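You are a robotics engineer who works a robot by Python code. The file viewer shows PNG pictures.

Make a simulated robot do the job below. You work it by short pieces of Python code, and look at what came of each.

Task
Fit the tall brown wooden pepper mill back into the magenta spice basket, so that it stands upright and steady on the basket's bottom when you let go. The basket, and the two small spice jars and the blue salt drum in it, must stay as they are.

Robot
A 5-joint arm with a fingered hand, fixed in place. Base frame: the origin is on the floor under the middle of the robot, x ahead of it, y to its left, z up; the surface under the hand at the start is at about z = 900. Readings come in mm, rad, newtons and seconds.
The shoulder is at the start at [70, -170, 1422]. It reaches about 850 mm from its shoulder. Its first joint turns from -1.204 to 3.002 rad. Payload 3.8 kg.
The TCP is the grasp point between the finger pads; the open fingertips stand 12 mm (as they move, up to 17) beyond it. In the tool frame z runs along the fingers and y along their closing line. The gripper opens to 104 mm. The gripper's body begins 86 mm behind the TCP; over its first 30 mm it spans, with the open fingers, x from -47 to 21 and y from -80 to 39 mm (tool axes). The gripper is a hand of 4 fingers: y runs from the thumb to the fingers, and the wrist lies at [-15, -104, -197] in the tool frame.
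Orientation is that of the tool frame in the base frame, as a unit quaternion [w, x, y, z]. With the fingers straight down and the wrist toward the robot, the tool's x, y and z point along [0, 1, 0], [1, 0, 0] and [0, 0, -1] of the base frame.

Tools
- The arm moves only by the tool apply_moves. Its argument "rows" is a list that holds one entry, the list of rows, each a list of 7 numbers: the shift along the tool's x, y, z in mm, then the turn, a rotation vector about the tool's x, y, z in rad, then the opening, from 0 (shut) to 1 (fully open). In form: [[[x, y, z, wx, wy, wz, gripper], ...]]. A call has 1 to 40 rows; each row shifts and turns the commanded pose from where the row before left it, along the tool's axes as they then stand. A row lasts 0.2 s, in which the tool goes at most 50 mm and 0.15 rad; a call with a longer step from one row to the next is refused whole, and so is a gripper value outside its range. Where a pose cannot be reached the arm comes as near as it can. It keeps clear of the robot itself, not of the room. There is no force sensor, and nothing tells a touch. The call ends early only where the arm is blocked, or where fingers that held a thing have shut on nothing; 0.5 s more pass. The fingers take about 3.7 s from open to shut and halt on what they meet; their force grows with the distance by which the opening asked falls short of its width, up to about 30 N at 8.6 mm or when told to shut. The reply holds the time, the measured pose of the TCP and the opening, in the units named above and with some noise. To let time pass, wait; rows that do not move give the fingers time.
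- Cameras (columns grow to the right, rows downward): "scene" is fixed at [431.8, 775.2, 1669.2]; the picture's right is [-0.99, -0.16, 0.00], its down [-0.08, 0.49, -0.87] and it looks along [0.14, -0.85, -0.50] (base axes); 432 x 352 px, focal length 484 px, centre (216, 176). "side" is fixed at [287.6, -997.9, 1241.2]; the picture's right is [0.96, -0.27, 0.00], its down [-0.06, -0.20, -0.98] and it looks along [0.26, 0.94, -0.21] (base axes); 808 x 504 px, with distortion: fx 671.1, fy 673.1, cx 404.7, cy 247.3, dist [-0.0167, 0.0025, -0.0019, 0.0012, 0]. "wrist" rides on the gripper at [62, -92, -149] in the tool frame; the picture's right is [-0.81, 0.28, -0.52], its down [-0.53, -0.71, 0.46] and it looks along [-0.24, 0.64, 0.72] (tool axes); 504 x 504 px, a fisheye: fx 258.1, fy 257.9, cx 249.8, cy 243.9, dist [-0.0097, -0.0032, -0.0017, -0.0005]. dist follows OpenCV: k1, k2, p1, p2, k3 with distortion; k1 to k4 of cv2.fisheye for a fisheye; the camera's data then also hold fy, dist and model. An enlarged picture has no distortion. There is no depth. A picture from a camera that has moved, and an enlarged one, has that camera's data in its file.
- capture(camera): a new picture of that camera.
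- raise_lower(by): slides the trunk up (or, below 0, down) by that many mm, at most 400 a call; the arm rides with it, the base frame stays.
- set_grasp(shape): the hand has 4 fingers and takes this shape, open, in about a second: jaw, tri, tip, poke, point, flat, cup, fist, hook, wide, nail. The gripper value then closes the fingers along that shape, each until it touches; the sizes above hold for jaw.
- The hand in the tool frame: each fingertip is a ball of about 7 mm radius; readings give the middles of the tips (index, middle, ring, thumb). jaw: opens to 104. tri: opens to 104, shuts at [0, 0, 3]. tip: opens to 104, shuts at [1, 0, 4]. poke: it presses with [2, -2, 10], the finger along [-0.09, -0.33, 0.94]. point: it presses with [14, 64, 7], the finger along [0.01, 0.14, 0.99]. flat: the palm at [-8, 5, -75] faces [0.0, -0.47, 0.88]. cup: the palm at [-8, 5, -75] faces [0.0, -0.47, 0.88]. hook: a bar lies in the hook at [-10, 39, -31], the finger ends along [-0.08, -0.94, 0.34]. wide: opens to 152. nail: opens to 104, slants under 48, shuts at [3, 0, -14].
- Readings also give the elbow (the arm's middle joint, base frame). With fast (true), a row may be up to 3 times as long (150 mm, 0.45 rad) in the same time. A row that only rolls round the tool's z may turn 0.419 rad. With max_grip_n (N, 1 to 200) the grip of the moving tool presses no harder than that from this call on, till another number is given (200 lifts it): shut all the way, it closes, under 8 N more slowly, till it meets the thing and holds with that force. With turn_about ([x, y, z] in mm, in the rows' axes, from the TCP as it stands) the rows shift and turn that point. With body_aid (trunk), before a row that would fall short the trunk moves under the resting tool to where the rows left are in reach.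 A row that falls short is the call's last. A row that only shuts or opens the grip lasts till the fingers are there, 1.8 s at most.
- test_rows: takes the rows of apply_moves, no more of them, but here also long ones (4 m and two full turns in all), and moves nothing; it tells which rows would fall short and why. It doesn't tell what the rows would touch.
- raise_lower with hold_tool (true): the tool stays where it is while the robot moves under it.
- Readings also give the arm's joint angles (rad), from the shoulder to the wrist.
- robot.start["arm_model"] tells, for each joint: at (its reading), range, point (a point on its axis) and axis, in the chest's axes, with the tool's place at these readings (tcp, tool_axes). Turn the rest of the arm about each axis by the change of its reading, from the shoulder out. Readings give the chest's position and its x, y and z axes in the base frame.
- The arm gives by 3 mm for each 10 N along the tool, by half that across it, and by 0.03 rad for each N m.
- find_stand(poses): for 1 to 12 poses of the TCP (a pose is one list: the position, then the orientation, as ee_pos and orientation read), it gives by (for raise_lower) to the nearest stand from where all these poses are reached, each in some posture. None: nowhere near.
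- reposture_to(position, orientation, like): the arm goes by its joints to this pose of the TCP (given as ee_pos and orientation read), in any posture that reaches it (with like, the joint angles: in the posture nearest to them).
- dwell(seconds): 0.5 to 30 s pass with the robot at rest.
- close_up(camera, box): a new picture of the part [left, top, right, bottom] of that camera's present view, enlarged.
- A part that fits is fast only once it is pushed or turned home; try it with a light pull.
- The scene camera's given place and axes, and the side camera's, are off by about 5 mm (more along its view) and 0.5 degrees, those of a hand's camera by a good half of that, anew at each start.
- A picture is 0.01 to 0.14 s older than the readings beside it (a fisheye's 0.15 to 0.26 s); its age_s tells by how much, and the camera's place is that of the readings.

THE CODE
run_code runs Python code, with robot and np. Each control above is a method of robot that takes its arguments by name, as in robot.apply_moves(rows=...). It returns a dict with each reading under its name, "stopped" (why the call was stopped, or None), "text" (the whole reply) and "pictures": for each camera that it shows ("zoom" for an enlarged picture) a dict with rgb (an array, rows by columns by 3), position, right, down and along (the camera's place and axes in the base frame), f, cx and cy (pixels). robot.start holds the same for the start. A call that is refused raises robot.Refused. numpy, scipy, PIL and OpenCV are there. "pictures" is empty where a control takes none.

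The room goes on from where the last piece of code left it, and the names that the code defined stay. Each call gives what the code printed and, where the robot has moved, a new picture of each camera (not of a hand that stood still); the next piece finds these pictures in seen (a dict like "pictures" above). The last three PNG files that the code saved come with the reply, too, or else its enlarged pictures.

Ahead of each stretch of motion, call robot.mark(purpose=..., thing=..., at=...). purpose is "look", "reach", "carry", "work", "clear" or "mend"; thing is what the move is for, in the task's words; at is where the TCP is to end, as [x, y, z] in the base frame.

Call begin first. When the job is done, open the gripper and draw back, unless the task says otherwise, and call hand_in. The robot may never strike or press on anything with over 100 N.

Request:
begin()

```text
The code runs in /workdir/runs/start0.
time_s: 0.0
ee_pos: [599.9, -362.5, 1153.1]
orientation: [0.0, 0.707, 0.707, 0.0]
opening: 103.8
shape: jaw
fingertips: [[5.8, 57.5, 2.9], [-11.4, 58.6, 3.6], [-28.3, 59.2, 0.6], [0.4, -58.3, 2.1]]
joint angles: [-0.925, 2.529, 0.0, 1.592, 0.0, -0.021, 2.527]
elbow: [309.1, -368.2, 1566.7]
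trunk travel left (down, up): [-874.0, 66.0]
chest position: [0.4, -0.7, 1422.6]
chest axes: [[1.0, 0.0, -0.0001], [0.0, 1.0, 0.0002], [0.0001, -0.0002, 1.0]]
at 0 s; pictures: scene, wrist, side
```

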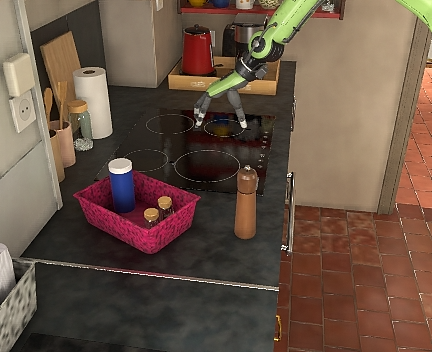

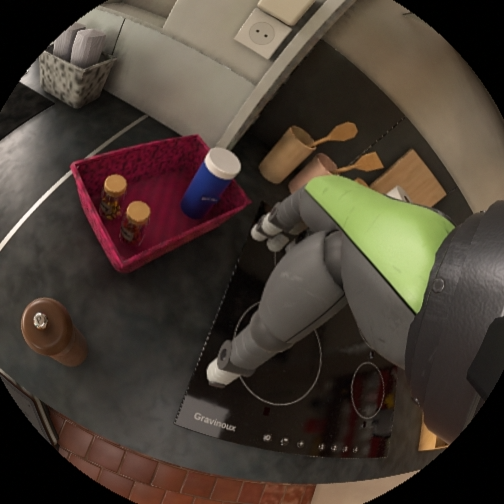

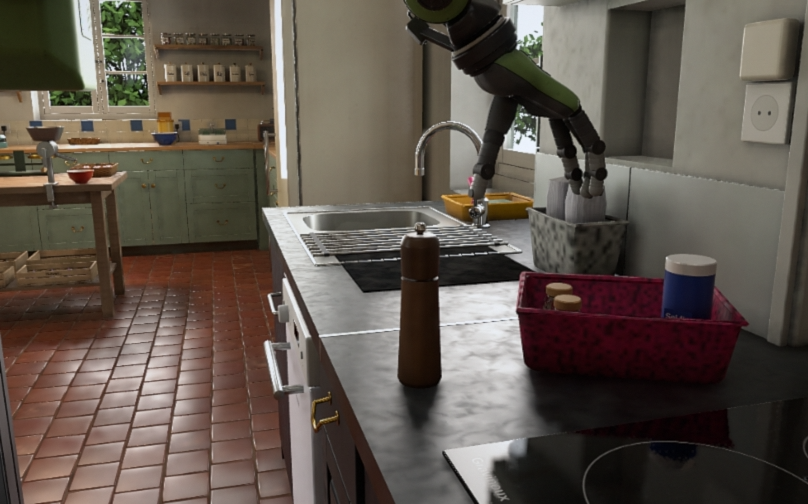

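```python
import json
print(robot.start.keys())
print(robot.start['arm_model'])
for k,p in robot.start['pictures'].items():
    print(k,{a:b for a,b in p.items() if a!='rgb'})
from PIL import Image
z1=robot.close_up(camera='scene',box=[60,140,280,270])['pictures']['zoom']
z2=robot.close_up(camera='side',box=[380,200,770,410])['pictures']['zoom']
z3=robot.close_up(camera='wrist',box=[60,110,270,290])['pictures']['zoom']
for z in (z1,z2,z3): print(z['rgb'].shape,{a:b for a,b in z.items() if a!='rgb'})
```

```text
dict_keys(['stopped', 'text', 'time_s', 'ee_pos', 'orientation', 'opening', 'shape', 'fingertips', 'joint angles', 'elbow', 'trunk travel left (down, up)', 'chest position', 'chest axes', 'pictures', 'arm_model'])
{'at': [-0.9245, 2.52811, 0.0, 1.59191, 0.0, -0.02094, 2.52811], 'range': [[-1.15192, 2.96706], [-0.40143, 2.56563], [0.0, 0.0], [0.03491, 2.51327], [0.0, 0.0], [-2.00713, 2.00713], [-3.00197, 3.00197]], 'point': [[69.9, -100.1, 0.1], [69.9, -169.3, 0.1], [136.4, -227.9, 50.3], [309.4, -364.7, 143.7], [382.5, -380.7, 84.4], [495.9, -378.3, -71.4], [529.0, -378.3, -115.3]], 'axis': [[0.0, -1.0, 0.0002], [-0.6022, 0.0002, 0.7983], [0.0, 0.0, 0.0], [0.4596, 0.8178, 0.3465], [0.0, 0.0, 0.0], [0.4596, 0.8178, 0.3465], [0.602, 0.0, -0.7985]], 'slides': [False, False, False, False, False, False, False], 'tcp': [600.4, -363.4, -268.6], 'tool_axes': [[-0.0002, 1.0, -0.0002], [1.0, 0.0002, 0.0003], [0.0003, -0.0002, -1.0]]}
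scene {'position': array([ 431.8,  775.2, 1669.2]), 'right': array([-0.9872, -0.1596,  0.    ]), 'down': array([-0.08  ,  0.4945, -0.8655]), 'along': array([ 0.1382, -0.8544, -0.5009]), 'f': 483.6, 'cx': 216.0, 'cy': 176.0, 'age_s': 0.088}
wrist {'position': array([ 507.3, -302.5, 1302.2]), 'right': array([ 0.2737, -0.8115,  0.5163]), 'down': array([-0.7134, -0.5313, -0.4568]), 'along': array([ 0.645 , -0.2433, -0.7244]), 'f': 258.1, 'cx': 249.8, 'cy': 243.9, 'fy': 257.9, 'dist': array([-0.0097, -0.0032, -0.0017, -0.0005]), 'model': 'fisheye', 'age_s': 0.247}
side {'position': array([ 287.6, -997.9, 1241.2]), 'right': array([ 0.9637, -0.2669,  0.    ]), 'down': array([-0.0556, -0.2007, -0.9781]), 'along': array([ 0.261 ,  0.9426, -0.2082]), 'f': 671.1, 'cx': 404.7, 'cy': 247.3, 'fy': 673.1, 'dist': array([-0.0167,  0.0025, -0.0019,  0.0012,  0.    ]), 'model': 'radial', 'age_s': 0.108}
(352, 432, 3) {'position': array([ 431.8,  775.2, 1669.2]), 'right': array([-0.9872, -0.1596,  0.    ]), 'down': array([-0.08  ,  0.4945, -0.8655]), 'along': array([ 0.1382, -0.8544, -0.5009]), 'f': 949.5, 'cx': 306.3, 'cy': 119.1, 'age_s': 0.088}
(507, 808, 3) {'position': array([ 287.6, -997.9, 1241.2]), 'right': array([ 0.9637, -0.2669,  0.    ]), 'down': array([-0.0556, -0.2007, -0.9781]), 'along': array([ 0.261 ,  0.9426, -0.2082]), 'f': 1384.0, 'cx': 51.0, 'cy': 133.2, 'age_s': 0.108}
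(504, 504, 3) {'position': array([ 507.3, -302.5, 1302.2]), 'right': array([ 0.2737, -0.8115,  0.5163]), 'down': array([-0.7134, -0.5313, -0.4568]), 'along': array([ 0.645 , -0.2433, -0.7244]), 'f': 442.6, 'cx': 465.4, 'cy': 366.3, 'age_s': 0.247}
at 0 s; pictures: 002_zoom.png, 003_zoom.png, 004_zoom.png
```

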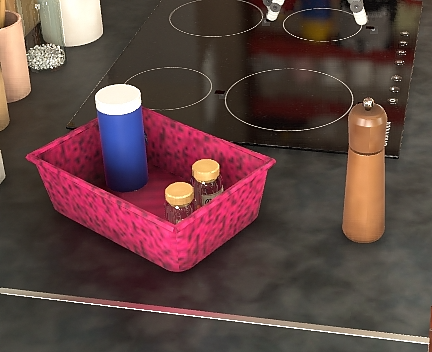

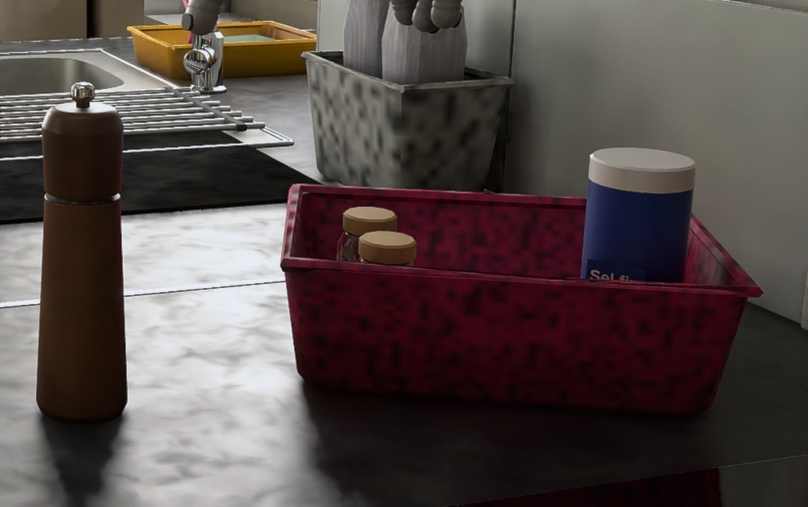

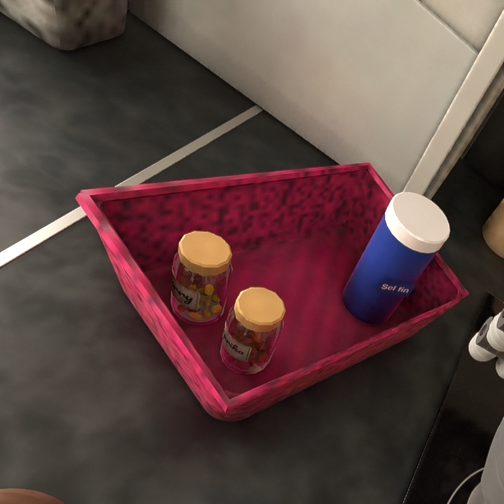

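```python
import cv2
def ray(p,u,v):
    if 'dist' in p:
        K=np.array([[p['f'],0,p['cx']],[0,p['fy'],p['cy']],[0,0,1]])
        pt=np.array([[[u,v]]],float)
        if p['model']=='fisheye': x,y=cv2.fisheye.undistortPoints(pt,K,np.array(p['dist']))[0,0]
        else: x,y=cv2.undistortPoints(pt,K,np.array(p['dist']))[0,0]
    else: x,y=(u-p['cx'])/p['f'],(v-p['cy'])/p['f']
    d=p['right']*x+p['down']*y+p['along']
    return np.array(p['position']),d/np.linalg.norm(d)
def proj(p,X):
    X=np.atleast_2d(X)-p['position']
    c=np.stack([X@p['right'],X@p['down'],X@p['along']],1)
    if 'dist' in p:
        K=np.array([[p['f'],0,p['cx']],[0,p['fy'],p['cy']],[0,0,1]])
        if p['model']=='fisheye': return cv2.fisheye.projectPoints(c[None],np.zeros(3),np.zeros(3),K,np.array(p['dist']))[0][0]
        return cv2.projectPoints(c,np.zeros(3),np.zeros(3),K,np.array(p['dist']))[0][:,0]
    return np.stack([c[:,0]/c[:,2]*p['f']+p['cx'],c[:,1]/c[:,2]*p['f']+p['cy']],1)
def tri(*obs):
    A=np.zeros((3,3));b=np.zeros(3);rs=[ray(*o) for o in obs]
    for o,d in rs:
        M=np.eye(3)-np.outer(d,d);A+=M;b+=M@o
    X=np.linalg.solve(A,b)
    return X.round(1),[round(float(np.linalg.norm(np.cross(X-o,d))),1) for o,d in rs]
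def onz(p,u,v,z):
    o,d=ray(p,u,v);return (o+d*(z-o[2])/d[2]).round(1)
S=robot.start['pictures']
print('knob',tri((z1,368,103),(z2,82.5,92),(S['wrist'],40,321)))
print('salt top',tri((z1,118,95),(z2,642,158),(z3,418,216)))
print('jarA',tri((z1,179,190),(z2,370,214),(z3,205,248)))
print('jarB',tri((z1,206,166),(z2,387,239),(z3,260,305)))
print('c near+y',tri((z1,177,229),(z2,291,185),(z3,77,192)))
print('c near-y',tri((z1,275,161),(z2,281,263),(z3,227,414)))
print('c far -y',tri((z2,762,292),(z3,468,293)))
print('c far +y',tri((z1,26,157),(z3,369,164)))
za=robot.close_up(camera='scene',box=[200,160,300,245])['pictures']['zoom']
zb=robot.close_up(camera='side',box=[320,215,520,395])['pictures']['zoom']
zc=robot.close_up(camera='wrist',box=[10,285,100,375])['pictures']['zoom']
```

```text
knob (array([ 516.1, -242.8, 1099.9]), [4.2, 2.3, 3.2])
salt top (array([ 860.2, -294.5, 1050.3]), [5.6, 1.5, 4.4])
jarA (array([ 743.5, -173.6,  991.1]), [5.3, 1.7, 3.8])
jarB (array([ 724. , -232.1,  991.6]), [5.1, 1.8, 3.6])
c near+y (array([723. , -92.4, 993.3]), [4.7, 2.0, 2.9])
c near-y (array([ 636.6, -262.1,  990.8]), [5.4, 1.1, 4.4])
c far -y (array([ 879.2, -380.4,  988.3]), [0.1, 0.1])
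c far +y (array([ 966. , -215.3,  991.5]), [4.6, 4.6])
at 0 s; pictures: 005_zoom.png, 006_zoom.png, 007_zoom.png
```

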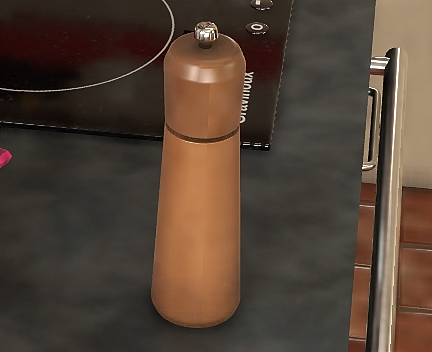

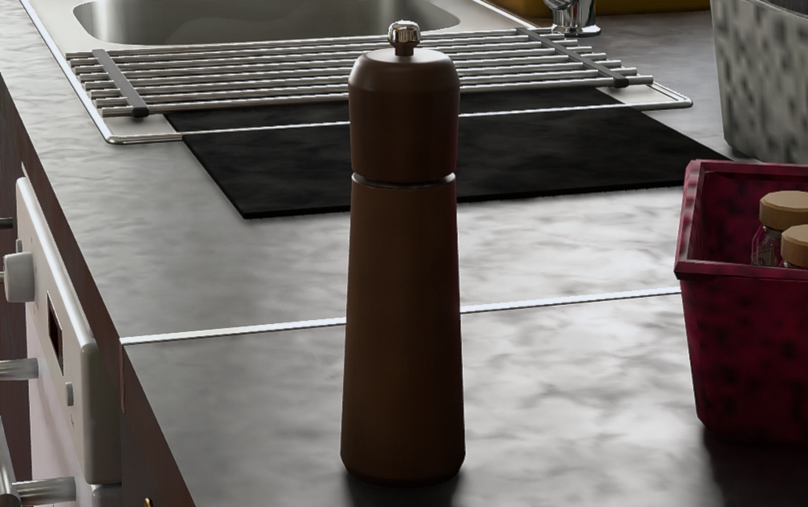

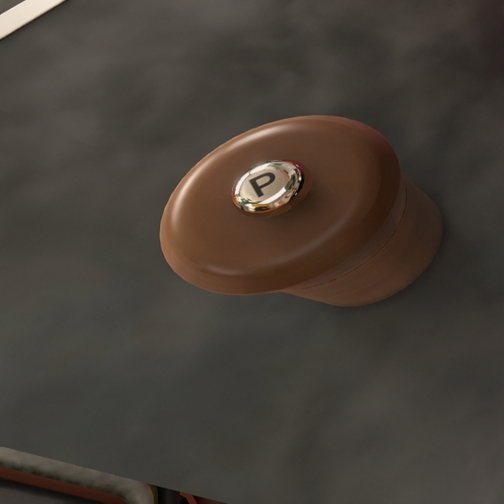

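```python
from scipy.spatial.transform import Rotation as Rot
from scipy.optimize import least_squares
am=robot.start['arm_model']
q0=np.array(am['at']);PT=np.array(am['point']);AX=np.array(am['axis']);RG=np.array(am['range'])
act=[0,1,3,5,6]
chest0=np.array(robot.start['chest position'])
def fk(q,dz=0,full=False):
    R=np.eye(3);t=np.zeros(3);pts={}
    for i in act:
        pts[i]=R@PT[i]+t+chest0+[0,0,dz]
        Ri=Rot.from_rotvec(AX[i]/np.linalg.norm(AX[i])*(q[i]-q0[i])).as_matrix()
        t=t+R@(PT[i]-Ri@PT[i]);R=R@Ri
    p=R@np.array(am['tcp'])+t+chest0+[0,0,dz]
    Rt=R@np.array(am['tool_axes']).T
    return (p,Rt,pts) if full else (p,Rt)
def q7(x):
    q=np.zeros(7);q[act]=x;return q
def ik(p,a,dz=0,seed=None):
    # a: up direction in tool frame
    def f(x):
        P,R=fk(q7(x),dz);return np.r_[(P-p),300*(R@a-[0,0,1])]
    r=least_squares(f,np.clip(seed,RG[act,0]+1e-3,RG[act,1]-1e-3),bounds=(RG[act,0],RG[act,1]))
    return r.x,np.linalg.norm(r.fun)
rng=np.random.default_rng(0)
def allik(p,a,dz=0,n=10):
    out=[]
    for k in range(n):
        s=q0[act] if k==0 else rng.uniform(RG[act,0],RG[act,1])
        x,e=ik(np.array(p,float),a,dz,s)
        if e<1 and not any(np.abs(x-o).max()<0.02 for o in out): out.append(x)
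    return out
np.set_printoptions(precision=2,suppress=True,linewidth=160)
for phi in (90,60,45,30,15,0):
    f=np.radians(phi);a=np.array([np.cos(f),0,-np.sin(f)])
    for dz in (60,0,-150):
        print('phi',phi,'dz',dz)
        for nm,p in (('mill',[516,-243,1062]),('over',[812,-220,1190]),('in',[812,-220,1066])):
            for x in allik(p,a,dz,6):
                P,R,pts=fk(q7(x),dz,True)
                print('   ',nm,x,'yaw of y',np.degrees(np.arctan2(R[1,1],R[0,1])).round(),'elbow',pts[3].round(),'wrist',pts[5].round())
```

```text
phi 90 dz 60
    mill [ 0.14  0.2   1.9  -1.43  0.34] yaw of y -17.0 elbow [ 146. -239. 1158.] wrist [ 412. -226. 1259.]
phi 90 dz 0
    mill [ 0.22  0.22  2.03 -1.64  0.36] yaw of y -19.0 elbow [ 173. -243. 1106.] wrist [ 413. -222. 1259.]
phi 90 dz -150
phi 60 dz 60
    mill [-0.04  0.27  1.97 -1.16  1.15] yaw of y -48.0 elbow [  88. -261. 1155.] wrist [ 363. -239. 1225.]
    over [ 1.04  0.11  0.69 -0.93  0.84] yaw of y -42.0 elbow [ 376. -207. 1337.] wrist [ 660. -233. 1353.]
phi 60 dz 0
    mill [ 0.03  0.29  2.12 -1.39  1.17] yaw of y -51.0 elbow [ 111. -268. 1099.] wrist [ 364. -232. 1225.]
    over [ 1.09  0.11  0.81 -1.09  0.84] yaw of y -42.0 elbow [ 383. -208. 1292.] wrist [ 660. -233. 1353.]
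    in [ 1.24  0.1   0.04 -0.47  0.81] yaw of y -41.0 elbow [ 399. -206. 1340.] wrist [ 660. -235. 1229.]
    in [ 1.09  0.1   0.35 -0.64  0.83] yaw of y -42.0 elbow [ 384. -205. 1293.] wrist [ 660. -234. 1229.]
phi 60 dz -150
    mill [-0.62  2.37  2.2  -0.42  3.  ] yaw of y -22.0 elbow [ 236. -407. 1453.] wrist [ 377. -308. 1226.]
    mill [ 0.39  0.3   2.34 -1.98  1.15] yaw of y -56.0 elbow [ 222. -270.  984.] wrist [ 365. -219. 1225.]
    over [ 1.35  0.12  0.79 -1.33  0.8 ] yaw of y -41.0 elbow [ 406. -209. 1227.] wrist [ 660. -235. 1353.]
    in [ 1.12  0.11  0.83 -1.15  0.83] yaw of y -42.0 elbow [ 387. -208. 1152.] wrist [ 660. -233. 1229.]
phi 45 dz 60
    mill [-0.15  0.31  1.95 -0.86  1.4 ] yaw of y -53.0 elbow [  51. -274. 1159.] wrist [ 333. -250. 1191.]
    over [ 0.87  0.12  0.91 -0.82  1.12] yaw of y -51.0 elbow [ 347. -209. 1288.] wrist [ 630. -232. 1319.]
phi 45 dz 0
    mill [-0.11  0.35  2.13 -1.09  1.45] yaw of y -55.0 elbow [  66. -285. 1102.] wrist [ 333. -243. 1191.]
    over [ 0.92  0.12  1.03 -0.98  1.12] yaw of y -52.0 elbow [ 356. -211. 1241.] wrist [ 630. -231. 1319.]
    in [ 0.87  0.11  0.68 -0.59  1.12] yaw of y -51.0 elbow [ 348. -207. 1229.] wrist [ 630. -234. 1195.]
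phi 45 dz -150
    mill [ 0.22  0.35  2.42 -1.73  1.45] yaw of y -62.0 elbow [ 169. -288.  969.] wrist [ 335. -221. 1191.]
    over [ 1.16  0.12  1.09 -1.28  1.09] yaw of y -52.0 elbow [ 391. -212. 1165.] wrist [ 630. -231. 1319.]
    in [ 0.95  0.12  1.06 -1.05  1.12] yaw of y -52.0 elbow [ 361. -211. 1100.] wrist [ 630. -231. 1195.]
phi 30 dz 60
    mill [-0.23  0.34  1.85 -0.48  1.6 ] yaw of y -53.0 elbow [  27. -284. 1164.] wrist [ 311. -267. 1148.]
    over [ 0.75  0.12  0.98 -0.58  1.33] yaw of y -56.0 elbow [ 322. -211. 1257.] wrist [ 606. -233. 1276.]
phi 30 dz 0
    mill [-0.22  0.41  2.05 -0.69  1.67] yaw of y -54.0 elbow [  31. -304. 1112.] wrist [ 310. -263. 1148.]
    over [ 0.79  0.13  1.13 -0.76  1.33] yaw of y -56.0 elbow [ 330. -213. 1206.] wrist [ 606. -232. 1276.]
    in [ 0.77  0.11  0.73 -0.34  1.33] yaw of y -56.0 elbow [ 326. -208. 1201.] wrist [ 606. -235. 1152.]
phi 30 dz -150
    mill [ 0.02  0.46  2.43 -1.34  1.75] yaw of y -62.0 elbow [ 105. -322.  969.] wrist [ 310. -234. 1148.]
    over [ 1.    0.13  1.26 -1.11  1.31] yaw of y -57.0 elbow [ 370. -214. 1116.] wrist [ 606. -229. 1276.]
    in [ 0.81  0.13  1.17 -0.83  1.33] yaw of y -57.0 elbow [ 335. -214. 1063.] wrist [ 606. -231. 1152.]
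phi 15 dz 60
    mill [-0.24  0.34  1.68 -0.08  1.75] yaw of y -51.0 elbow [  22. -284. 1165.] wrist [ 299. -283. 1099.]
    over [ 0.69  0.12  0.92 -0.26  1.51] yaw of y -58.0 elbow [ 308. -212. 1242.] wrist [ 592. -236. 1227.]
phi 15 dz 0
    mill [-0.27  0.43  1.9  -0.26  1.84] yaw of y -50.0 elbow [  17. -313. 1118.] wrist [ 300. -287. 1099.]
    over [ 0.7   0.13  1.12 -0.46  1.51] yaw of y -58.0 elbow [ 311. -214. 1185.] wrist [ 592. -234. 1227.]
    in [0.77 0.11 0.55 0.04 1.49] yaw of y -57.0 elbow [ 326. -208. 1200.] wrist [ 592. -236. 1103.]
phi 15 dz -150
    mill [-0.19  0.69  2.33 -0.78  2.11] yaw of y -53.0 elbow [  50. -387. 1011.] wrist [ 298. -277. 1099.]
    over [ 0.88  0.14  1.34 -0.86  1.5 ] yaw of y -59.0 elbow [ 348. -217. 1080.] wrist [ 592. -230. 1227.]
    in [ 0.72  0.13  1.18 -0.54  1.51] yaw of y -58.0 elbow [ 314. -215. 1039.] wrist [ 592. -233. 1103.]
phi 0 dz 60
    mill [-0.19  0.31  1.45  0.32  1.87] yaw of y -50.0 elbow [  37. -273. 1159.] wrist [ 298. -292. 1047.]
    over [0.72 0.12 0.68 0.16 1.66] yaw of y -57.0 elbow [ 316. -210. 1250.] wrist [ 590. -238. 1175.]
phi 0 dz 0
    mill [-0.25  0.4   1.69  0.15  1.96] yaw of y -47.0 elbow [  23. -302. 1112.] wrist [ 300. -301. 1047.]
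    over [ 0.68  0.13  0.97 -0.09  1.67] yaw of y -58.0 elbow [ 306. -214. 1180.] wrist [ 589. -237. 1175.]
phi 0 dz -150
    mill [-0.26  0.81  2.08 -0.15  2.34] yaw of y -38.0 elbow [  39. -415. 1038.] wrist [ 312. -334. 1047.]
    over [ 0.79  0.14  1.31 -0.53  1.67] yaw of y -59.0 elbow [ 330. -218. 1057.] wrist [ 589. -233. 1175.]
    in [ 0.68  0.13  1.06 -0.18  1.67] yaw of y -58.0 elbow [ 306. -215. 1031.] wrist [ 589. -237. 1051.]
at 0 s; pictures: none, as the robot has not moved
```

```python
zd=robot.close_up(camera='wrist',box=[110,160,210,260])['pictures']['zoom']
ze=robot.close_up(camera='side',box=[460,125,620,225])['pictures']['zoom']
zf=robot.close_up(camera='scene',box=[184,80,256,139])['pictures']['zoom']
```

```text
at 0 s; pictures: 008_zoom.png, 009_zoom.png, 010_zoom.png
```

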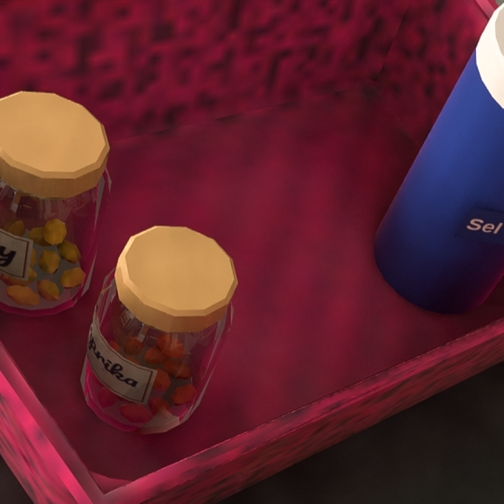

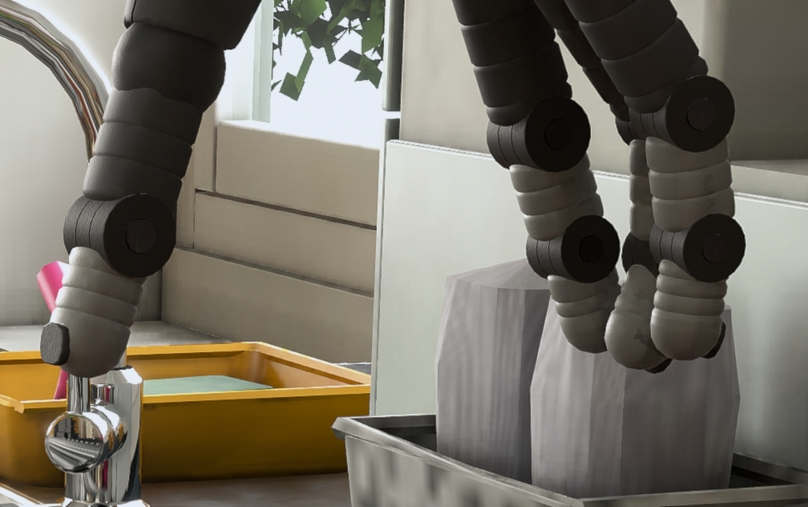

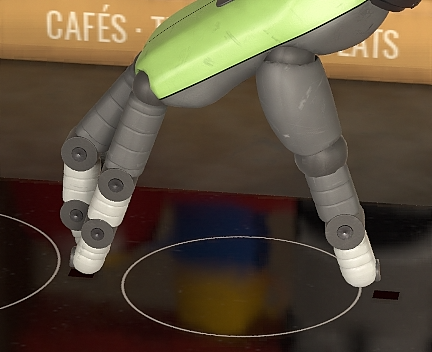

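```python
zg=robot.close_up(camera='scene',box=[68,150,204,260])['pictures']['zoom']
zh=robot.close_up(camera='side',box=[505,240,755,396])['pictures']['zoom']
zi=robot.close_up(camera='wrist',box=[62,105,258,290])['pictures']['zoom']
```

```text
at 0 s; pictures: 011_zoom.png, 012_zoom.png, 013_zoom.png
```

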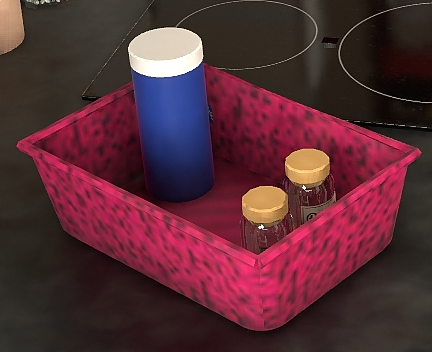

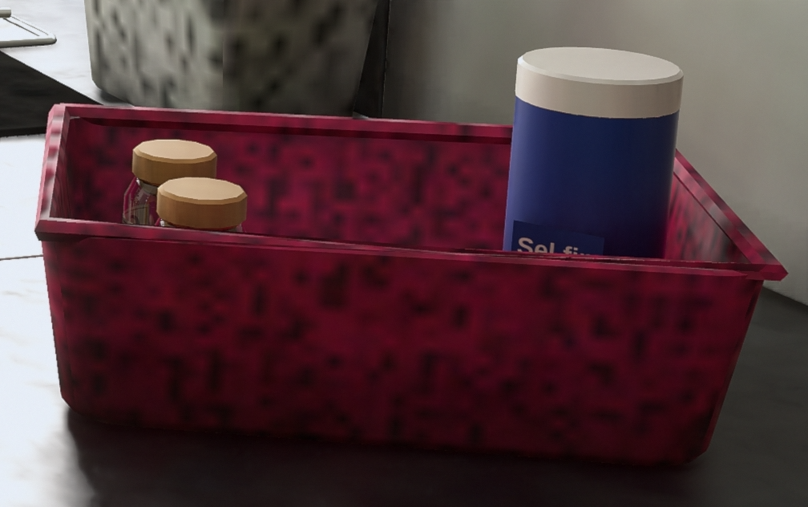

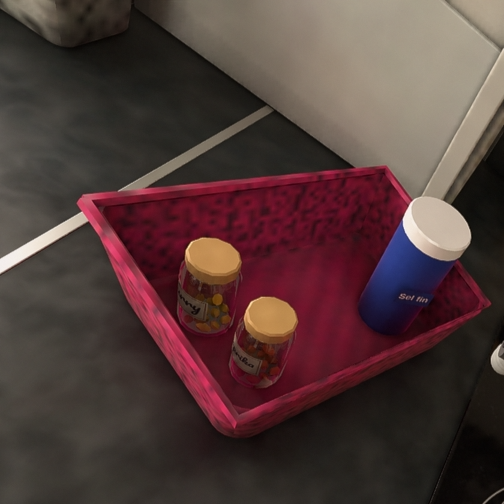

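```python
def pose(r):
    w,x,y,z=r['orientation'];return np.array(r['ee_pos'],float),Rot.from_quat([x,y,z,w]).as_matrix()
P0,R0=pose(robot.start)
tips0=P0+np.array(robot.start['fingertips'])@R0.T
print(tips0);print(proj(ze,tips0));print(proj(zf,tips0));print(proj(S['wrist'],tips0))
def corr(p,c,Rt=None):
    # c: 3 shift + 3 rot; for wrist in tool frame
    q=dict(p);t=np.array(c[:3]);w=np.array(c[3:])
    if Rt is not None: t=Rt@t;w=Rt@w
    R=Rot.from_rotvec(w).as_matrix()
    q['position']=p['position']+t
    for k in('right','down','along'): q[k]=R@p[k]
    return q
obs={
'knob':[('sc',za,206,27),('si',zb,404,23),('wr',zc,263,185)],
'salt':[('sc',zg,165,44),('si',zh,600,64),('wr',zi,439,224)],
'jA':[('sc',zg,264.5,197.5),('si',zh,174.5,151),('wr',zi,213,257)],
'jB':[('sc',zg,307,160),('si',zh,202,190),('wr',zi,271,317)],
'c1':[('sc',zg,258,262),('si',zh,52,105),('wr',zi,80,196)],
'c2':[('sc',zg,420,151),('si',zh,37,226),('wr',zi,235,428)],
'c3':[('si',zh,785,270),('wr',zi,490,304)],
'c4':[('sc',zg,18,144),('wr',zi,387,167)],
'thumb':[('sc',zf,358,268),('si',ze,88,343),('wr',S['wrist'],220,374)],
'index':[('sc',zf,88,259),('si',ze,636,340)],
'ring':[('si',ze,686,327)],
}
known={'thumb':tips0[3],'index':tips0[0],'ring':tips0[2]}
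names=[k for k in obs if k not in known]
X0=np.array([tri(*[o[1:] for o in obs[k]])[0] for k in names])
ci={'sc':0,'si':1,'wr':2}
def res(x):
    C=x[:18].reshape(3,6);X=dict(zip(names,x[18:].reshape(-1,3)));X.update(known)
    r=[]
    for k in obs:
        for c,p,u,v in obs[k]:
            o,d=ray(corr(p,C[ci[c]],R0 if c=='wr' else None),u,v)
            r+=list(np.cross(X[k]-o,d)/(1.5 if k in known or k[0]=='c' else 0.6))
    r+=list((C[:2,:3]/4).ravel())+list((C[:2,3:]/0.007).ravel())+list(C[2,:3]/2.5)+list(C[2,3:]/0.005)
    zs=np.array([X[k][2] for k in('c1','c2','c3','c4')]);r+=list((zs-zs.mean())/0.7);r.append((X['jA'][2]-X['jB'][2])/0.5)
    return np.array(r)
sol=least_squares(res,np.r_[np.zeros(18),X0.ravel()],x_scale=np.r_[np.tile([1,1,1,.002,.002,.002],3),np.ones(X0.size)])
C=sol.x[:18].reshape(3,6);XX=dict(zip(names,sol.x[18:].reshape(-1,3)))
print(sol.cost);print(C[:,:3],np.degrees(C[:,3:]));
for k in XX: print(k,XX[k])
```

```text
[[ 657.4 -356.7 1150.2]
 [ 658.5 -373.9 1149.5]
 [ 659.1 -390.8 1152.5]
 [ 541.6 -362.1 1151. ]]
[[592.54 332.9 ]
 [639.25 346.15]
 [686.21 341.79]
 [ 92.64 351.55]]
[[ 95.66 277.9 ]
 [100.57 263.32]
 [106.22 241.78]
 [361.33 288.77]]
[[257.52 233.54]
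 [273.18 243.7 ]
 [290.13 251.76]
 [217.   366.97]]
21.55090209325265
[[-1.52  0.84 -1.81]
 [ 0.77  4.99 -1.83]
 [ 2.54  2.67 -0.02]] [[ 0.25  0.28  0.03]
 [-0.09 -0.17  0.08]
 [ 0.    0.04 -0.1 ]]
knob [ 515.62 -238.1  1100.19]
salt [ 858.87 -291.56 1047.73]
jA [ 742.34 -169.77  988.36]
jB [ 723.66 -227.79  988.29]
c1 [723.94 -86.98 989.56]
c2 [ 636.35 -256.84  988.97]
c3 [ 878.36 -376.75  989.25]
c4 [ 963.33 -211.75  989.26]
at 0 s; pictures: none, as the robot has not moved
```

```python
obs['index']=[('sc',zf,88,259),('si',ze,588,323),('wr',S['wrist'],258,234)]
obs['middle']=[('si',ze,636,339)];known['middle']=tips0[1]
obs['ring']=[('si',ze,686,329)]
obs['thumb']=[('sc',zf,358,270),('si',ze,88,343)]
sol=least_squares(res,np.r_[np.zeros(18),X0.ravel()],x_scale=np.r_[np.tile([1,1,1,.002,.002,.002],3),np.ones(X0.size)])
C=sol.x[:18].reshape(3,6);XX=dict(zip(names,sol.x[18:].reshape(-1,3)))
print(sol.cost);print(C[:,:3],np.degrees(C[:,3:]));
for k in XX: print(k,XX[k])
sc=lambda p:corr(p,C[0]);si=lambda p:corr(p,C[1]);wr=lambda p,R=R0:corr(p,C[2],R)
def circ(c,r,z,n=72):
    t=np.linspace(0,2*np.pi,n);return np.c_[c[0]+r*np.cos(t),c[1]+r*np.sin(t),np.full(n,z)]
def draw(p,curves,s=2):
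    im=cv2.resize(np.ascontiguousarray(p['rgb']),None,fx=s,fy=s,interpolation=cv2.INTER_CUBIC)
    for c in curves:
        uv=proj(p,c)*s
        cv2.polylines(im,[(uv*16).astype(np.int32)],False,(0,255,0),1,cv2.LINE_AA,4)
    return im
M=XX['knob'][:2]
# outline of the mill in the side view
def silh(p,u1,u2,v,c):
    out=[]
    for u in(u1,u2):
        o,d=ray(p,u,v);t=((c-o[:2])@d[:2])/(d[:2]@d[:2]);out.append(o+t*d)
    return (out[0]+out[1])/2,np.linalg.norm(out[0]-out[1])
for a in[(349,459,85),(352,456,170),(351,456,185),(340,465,455)]: print(silh(si(zb),*a,M))
for a in[(164,246,70),(164,240,128),(151,240,298)]: print(silh(sc(za),*a,M))
print('salt',silh(si(zh),516,683,85,XX['salt'][:2]))
print('jar',silh(sc(zg),283,335,190,XX['jB'][:2]))
cur=[circ(M,27,905),circ(M,25,900),circ(M,22,1077),circ(XX['salt'],29,903),circ(XX['salt'],29,1045),circ(XX['jA'],21,905),circ(XX['jB'],21,905)]
Image.fromarray(draw(si(zb),cur)).save('a.png');Image.fromarray(np.hstack([draw(sc(za),cur),draw(sc(zg),cur)])).save('b.png');Image.fromarray(draw(wr(zd),cur)).save('c.png')
print('floor edge',[onz(wr(zd),u,v,903) for u,v in[(120,138),(240,115),(375,85)]])
```

```text
6.3185434096228255
[[-1.09  0.32 -1.51]
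 [-0.24 -0.11 -0.61]
 [-0.05  2.71  1.11]] [[ 0.24  0.29  0.03]
 [-0.16 -0.03 -0.03]
 [-0.06 -0.05  0.07]]
knob [ 516.22 -241.15 1099.33]
salt [ 860.57 -295.62 1046.04]
jA [ 743.65 -173.32  986.63]
jB [ 724.85 -231.4   986.59]
c1 [725.28 -90.38 987.82]
c2 [ 637.24 -260.29  987.31]
c3 [ 879.81 -381.25  987.52]
c4 [ 965.47 -215.82  987.49]
(array([ 516.43, -241.94, 1072.77]), np.float64(46.96067814712373))
(array([ 516.67, -241.95, 1035.29]), np.float64(44.83688587402756))
(array([ 516.49, -241.91, 1028.6 ]), np.float64(45.34597767438518))
(array([ 516.67, -242.31,  904.25]), np.float64(55.69582177683157))
(array([ 515.67, -240.62, 1070.43]), np.float64(48.20502090495533))
(array([ 515.98, -240.66, 1030.08]), np.float64(45.460427287318154))
(array([ 515.49, -240.44,  903.71]), np.float64(56.08899112616938))
salt (array([ 860.19, -296.61, 1037.96]), np.float64(60.77168926805389))
jar (array([ 724.5 , -231.06,  957.45]), np.float64(42.35206218207697))
floor edge [array([ 825.8, -159. ,  903. ]), array([ 875.6, -186.6,  903. ]), array([ 945.5, -222.5,  903. ])]
at 0 s; pictures: a.png, b.png, c.png
```

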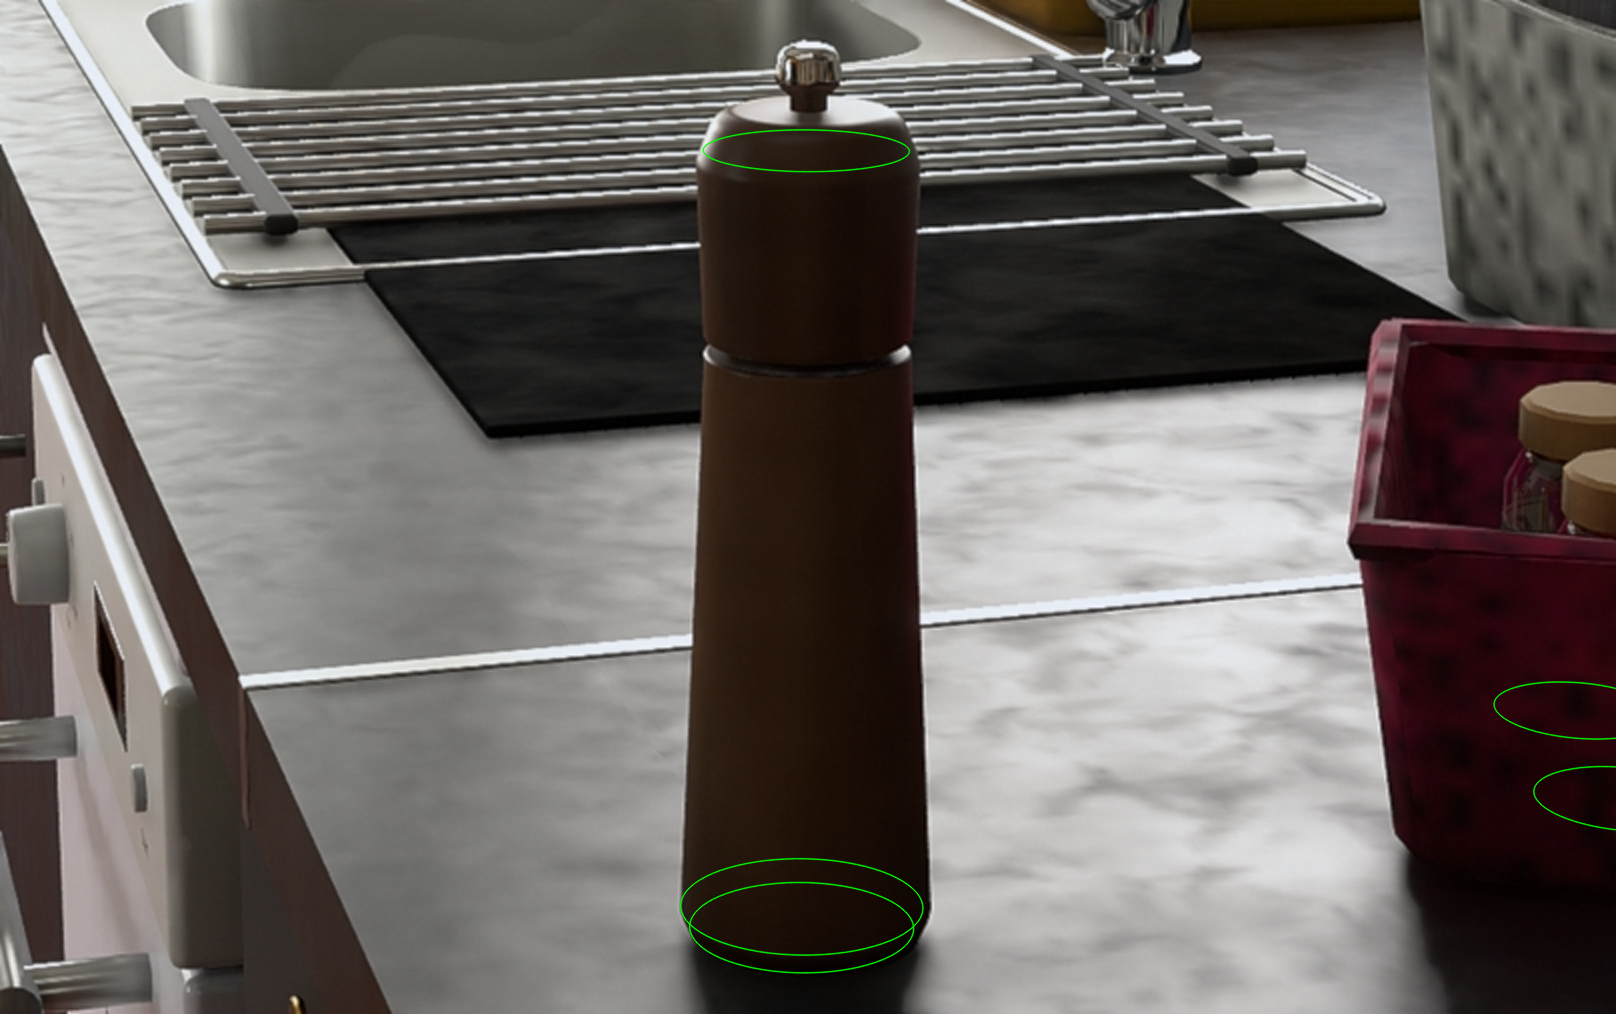

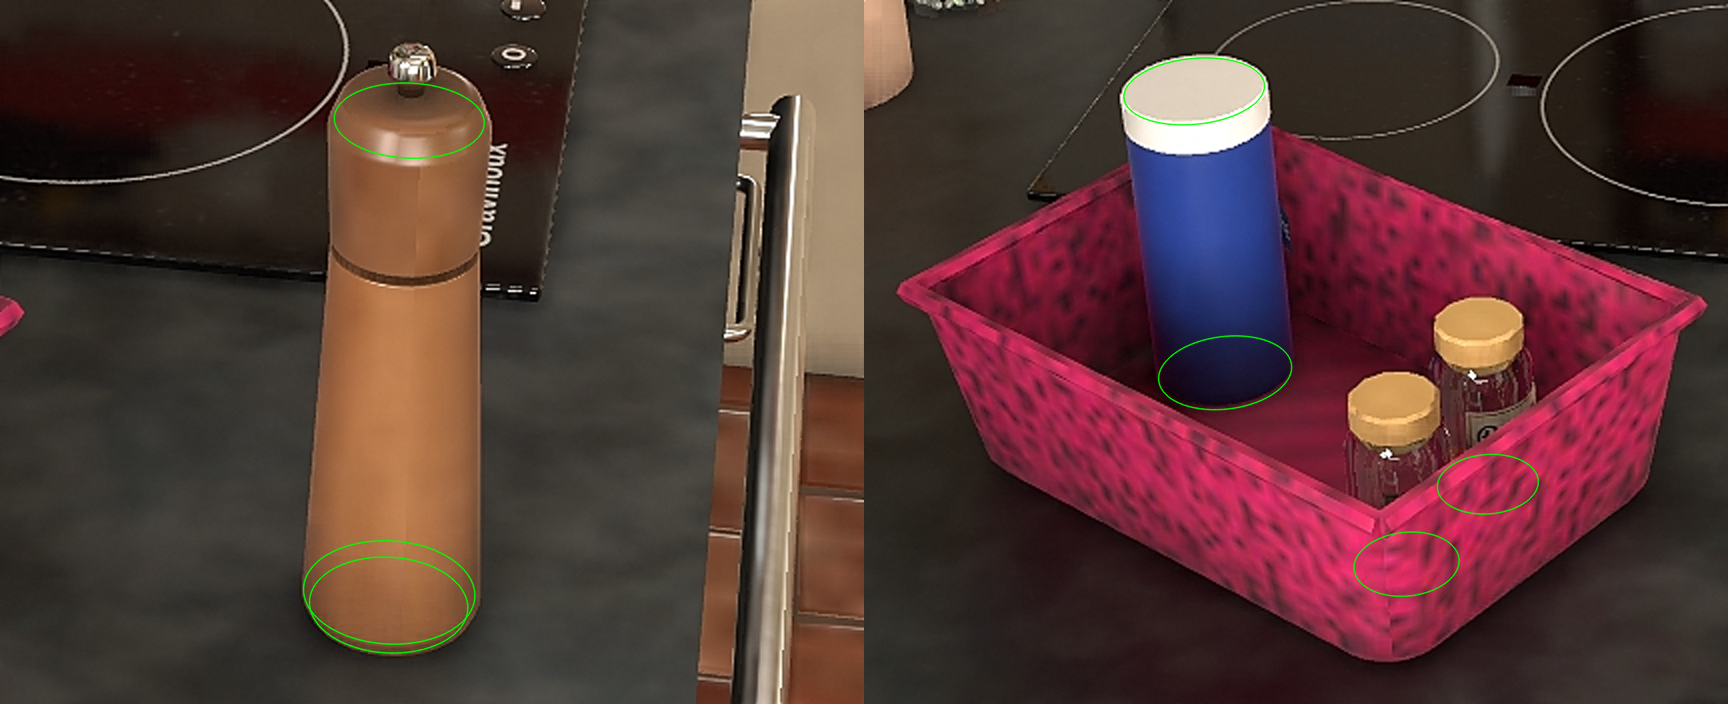

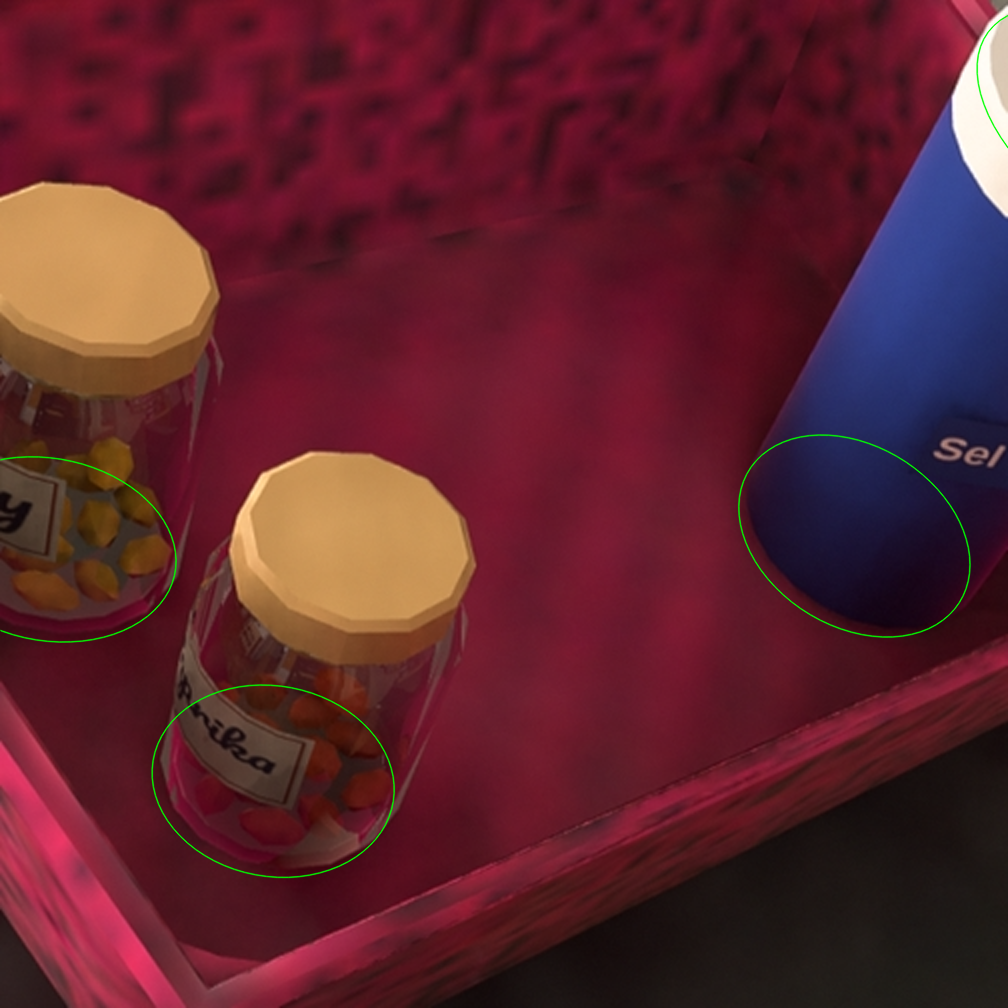

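```python
M=np.array([516.2,-241.2]);T=np.array([807.5,-215.5])
phi=np.radians(22);a=np.array([np.cos(phi),0,-np.sin(phi)]);hT=np.array([np.sin(phi),0,np.cos(phi)])
seed=np.array([-0.25,0.42,2.0,-0.5,1.75])
def solve_at(c,z,depth,a=a,seed=seed,dz=0):
    p=np.r_[c,z];x=seed
    for i in range(6):
        x,e=ik(p,a,dz,x);P,R=fk(q7(x),dz);p=np.r_[c,z]+depth*(R@hT)
    return x,P,R,e
xg,Pg,Rg,e=solve_at(M,1063,4);print(xg,Pg,e,Rg)
def quat(R):
    x,y,z,w=Rot.from_matrix(R).as_quat();return [w,x,y,z]
hand=np.array([[6,59,3],[-11,59,4],[-28,60,0],[0,-60,2],[0,-52,-25],[0,-40,-60],[-28,65,-20],[-28,62,-45],[10,55,-45],[-8,5,-75],[-38,20,-80],[-38,-30,-120],[62,-92,-149],[-15,-104,-197]])
def clear(P,R):
    H=P+hand@R.T
    dr=np.maximum(np.linalg.norm(H[:,:2]-M,axis=1)-24,0);dzz=np.maximum(H[:,2]-1100,0)
    d=np.hypot(dr,dzz)-9;return d.min().round(),int(d.argmin()),H[:,2].min().round()
for back,up in((50,70),(60,50),(30,90),(75,30)):
    hd=Rg@hT
    xp,e=ik(Pg-back*hd+[0,0,up],a,0,xg);Pp,Rp=fk(q7(xp));print('back',back,'up',up,xp,Pp,e,np.degrees(np.arctan2(Rp[1,1],Rp[0,1])))
    for s in np.linspace(0,1,11):
        P,R,pts=fk(q7(q0[act]*(1-s)+xp*s),0,True);print('   ',round(s,1),P.round(),clear(P,R),pts[3].round(),pts[5].round())
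print(robot.find_stand(poses=[list(Pg)+quat(Rg)])['text'])
```

```text
[-0.24  0.41  1.98 -0.47  1.75] [ 519.37 -238.76 1063.  ] 1.9304400544761797e-05 [[ 0.3   0.61  0.73]
 [ 0.23 -0.79  0.57]
 [ 0.93 -0.   -0.37]]
back 50 up 70 [-0.43  0.97  2.13 -0.35  2.23] [ 479.74 -269.24 1133.  ] 1.9304400544761808e-05 -40.223886447776394
    0.0 [ 601. -364. 1154.] (np.float64(105.0), 3, np.float64(1150.0)) [ 310. -365. 1566.] [ 496. -379. 1351.]
    0.1 [ 576. -389. 1149.] (np.float64(118.0), 3, np.float64(1146.0)) [ 277. -406. 1556.] [ 464. -412. 1341.]
    0.2 [ 552. -405. 1142.] (np.float64(126.0), 3, np.float64(1137.0)) [ 241. -441. 1539.] [ 430. -436. 1327.]
    0.3 [ 530. -410. 1132.] (np.float64(129.0), 3, np.float64(1126.0)) [ 203. -470. 1516.] [ 398. -450. 1309.]
    0.4 [ 511. -407. 1122.] (np.float64(125.0), 3, np.float64(1116.0)) [ 166. -491. 1486.] [ 369. -455. 1289.]
    0.5 [ 495. -396. 1114.] (np.float64(117.0), 3, np.float64(1104.0)) [ 131. -504. 1451.] [ 343. -452. 1268.]
    0.6 [ 485. -378. 1108.] (np.float64(103.0), 3, np.float64(1095.0)) [  98. -509. 1411.] [ 321. -441. 1247.]
    0.7 [ 478. -355. 1106.] (np.float64(87.0), 3, np.float64(1090.0)) [  70. -506. 1368.] [ 304. -424. 1228.]
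    0.8 [ 476. -328. 1109.] (np.float64(70.0), 3, np.float64(1090.0)) [  46. -495. 1324.] [ 291. -402. 1212.]
    0.9 [ 477. -299. 1118.] (np.float64(57.0), 3, np.float64(1095.0)) [  28. -476. 1279.] [ 283. -375. 1200.]
    1.0 [ 480. -269. 1133.] (np.float64(39.0), 1, np.float64(1107.0)) [  16. -449. 1235.] [ 278. -346. 1193.]
back 60 up 50 [-0.46  0.96  2.07 -0.23  2.21] [ 471.81 -275.34 1113.  ] 1.9304400411535346e-05 -38.14417537046338
    0.0 [ 601. -364. 1154.] (np.float64(105.0), 3, np.float64(1150.0)) [ 310. -365. 1566.] [ 496. -379. 1351.]
    0.1 [ 576. -390. 1148.] (np.float64(119.0), 3, np.float64(1145.0)) [ 277. -406. 1556.] [ 464. -413. 1341.]
    0.2 [ 551. -407. 1139.] (np.float64(128.0), 3, np.float64(1135.0)) [ 241. -442. 1538.] [ 431. -439. 1326.]
    0.3 [ 527. -413. 1129.] (np.float64(132.0), 3, np.float64(1123.0)) [ 204. -470. 1514.] [ 399. -455. 1307.]
    0.4 [ 507. -411. 1117.] (np.float64(131.0), 3, np.float64(1110.0)) [ 166. -491. 1484.] [ 369. -463. 1286.]
    0.5 [ 491. -401. 1107.] (np.float64(125.0), 3, np.float64(1096.0)) [ 130. -504. 1449.] [ 342. -461. 1263.]
    0.6 [ 479. -384. 1099.] (np.float64(113.0), 3, np.float64(1085.0)) [  97. -509. 1409.] [ 319. -453. 1240.]
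    0.7 [ 471. -361. 1095.] (np.float64(98.0), 3, np.float64(1078.0)) [  68. -506. 1367.] [ 301. -437. 1218.]
    0.8 [ 468. -334. 1095.] (np.float64(81.0), 3, np.float64(1075.0)) [  43. -495. 1322.] [ 287. -415. 1199.]
    0.9 [ 469. -305. 1101.] (np.float64(61.0), 0, np.float64(1078.0)) [  23. -475. 1278.] [ 278. -389. 1184.]
    1.0 [ 472. -275. 1113.] (np.float64(37.0), 0, np.float64(1087.0)) [  10. -448. 1235.] [ 273. -359. 1173.]
back 30 up 90 [-0.32  0.77  2.25 -0.66  2.09] [ 495.59 -257.05 1153.  ] 1.930440047814845e-05 -50.12230874981087
    0.0 [ 601. -364. 1154.] (np.float64(105.0), 3, np.float64(1150.0)) [ 310. -365. 1566.] [ 496. -379. 1351.]
    0.1 [ 577. -395. 1152.] (np.float64(123.0), 3, np.float64(1147.0)) [ 271. -411. 1556.] [ 459. -414. 1341.]
    0.2 [ 553. -413. 1146.] (np.float64(133.0), 3, np.float64(1138.0)) [ 230. -449. 1536.] [ 422. -438. 1325.]
    0.3 [ 531. -420. 1136.] (np.float64(135.0), 3, np.float64(1127.0)) [ 188. -479. 1507.] [ 387. -449. 1305.]
    0.4 [ 513. -417. 1127.] (np.float64(129.0), 3, np.float64(1116.0)) [ 147. -499. 1470.] [ 356. -449. 1283.]
    0.5 [ 499. -404. 1118.] (np.float64(116.0), 3, np.float64(1107.0)) [ 110. -509. 1427.] [ 331. -439. 1262.]
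    0.6 [ 491. -382. 1113.] (np.float64(96.0), 3, np.float64(1103.0)) [  77. -508. 1378.] [ 312. -421. 1242.]
    0.7 [ 487. -355. 1113.] (np.float64(72.0), 3, np.float64(1101.0)) [  52. -497. 1327.] [ 298. -395. 1226.]
    0.8 [ 488. -324. 1119.] (np.float64(50.0), 3, np.float64(1103.0)) [  34. -475. 1276.] [ 290. -365. 1215.]
    0.9 [ 491. -291. 1133.] (np.float64(41.0), 3, np.float64(1111.0)) [  24. -445. 1226.] [ 285. -332. 1211.]
    1.0 [ 496. -257. 1153.] (np.float64(44.0), 2, np.float64(1127.0)) [  22. -406. 1181.] [ 284. -298. 1213.]
back 75 up 30 [-0.5   0.97  1.98 -0.09  2.19] [ 459.92 -284.48 1093.  ] 1.9304400478148426e-05 -35.14261034490064
    0.0 [ 601. -364. 1154.] (np.float64(105.0), 3, np.float64(1150.0)) [ 310. -365. 1566.] [ 496. -379. 1351.]
    0.1 [ 575. -391. 1147.] (np.float64(119.0), 3, np.float64(1143.0)) [ 277. -406. 1555.] [ 465. -415. 1341.]
    0.2 [ 549. -408. 1137.] (np.float64(130.0), 3, np.float64(1133.0)) [ 242. -441. 1537.] [ 433. -442. 1326.]
    0.3 [ 525. -416. 1126.] (np.float64(136.0), 3, np.float64(1119.0)) [ 205. -470. 1513.] [ 401. -461. 1306.]
    0.4 [ 504. -415. 1113.] (np.float64(137.0), 3, np.float64(1104.0)) [ 168. -491. 1484.] [ 371. -471. 1284.]
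    0.5 [ 486. -406. 1101.] (np.float64(133.0), 3, np.float64(1089.0)) [ 132. -504. 1449.] [ 343. -472. 1260.]
    0.6 [ 472. -390. 1091.] (np.float64(124.0), 3, np.float64(1076.0)) [  98. -509. 1410.] [ 319. -466. 1235.]
    0.7 [ 463. -369. 1084.] (np.float64(112.0), 3, np.float64(1066.0)) [  68. -507. 1369.] [ 299. -453. 1210.]
    0.8 [ 458. -343. 1082.] (np.float64(93.0), 0, np.float64(1061.0)) [  42. -495. 1326.] [ 283. -433. 1188.]
    0.9 [ 457. -314. 1085.] (np.float64(68.0), 0, np.float64(1061.0)) [  20. -476. 1282.] [ 272. -408. 1169.]
    1.0 [ 460. -284. 1093.] (np.float64(40.0), 0, np.float64(1067.0)) [   4. -450. 1240.] [ 266. -378. 1153.]
by: 0.0
at 0 s; pictures: scene, wrist, side
```

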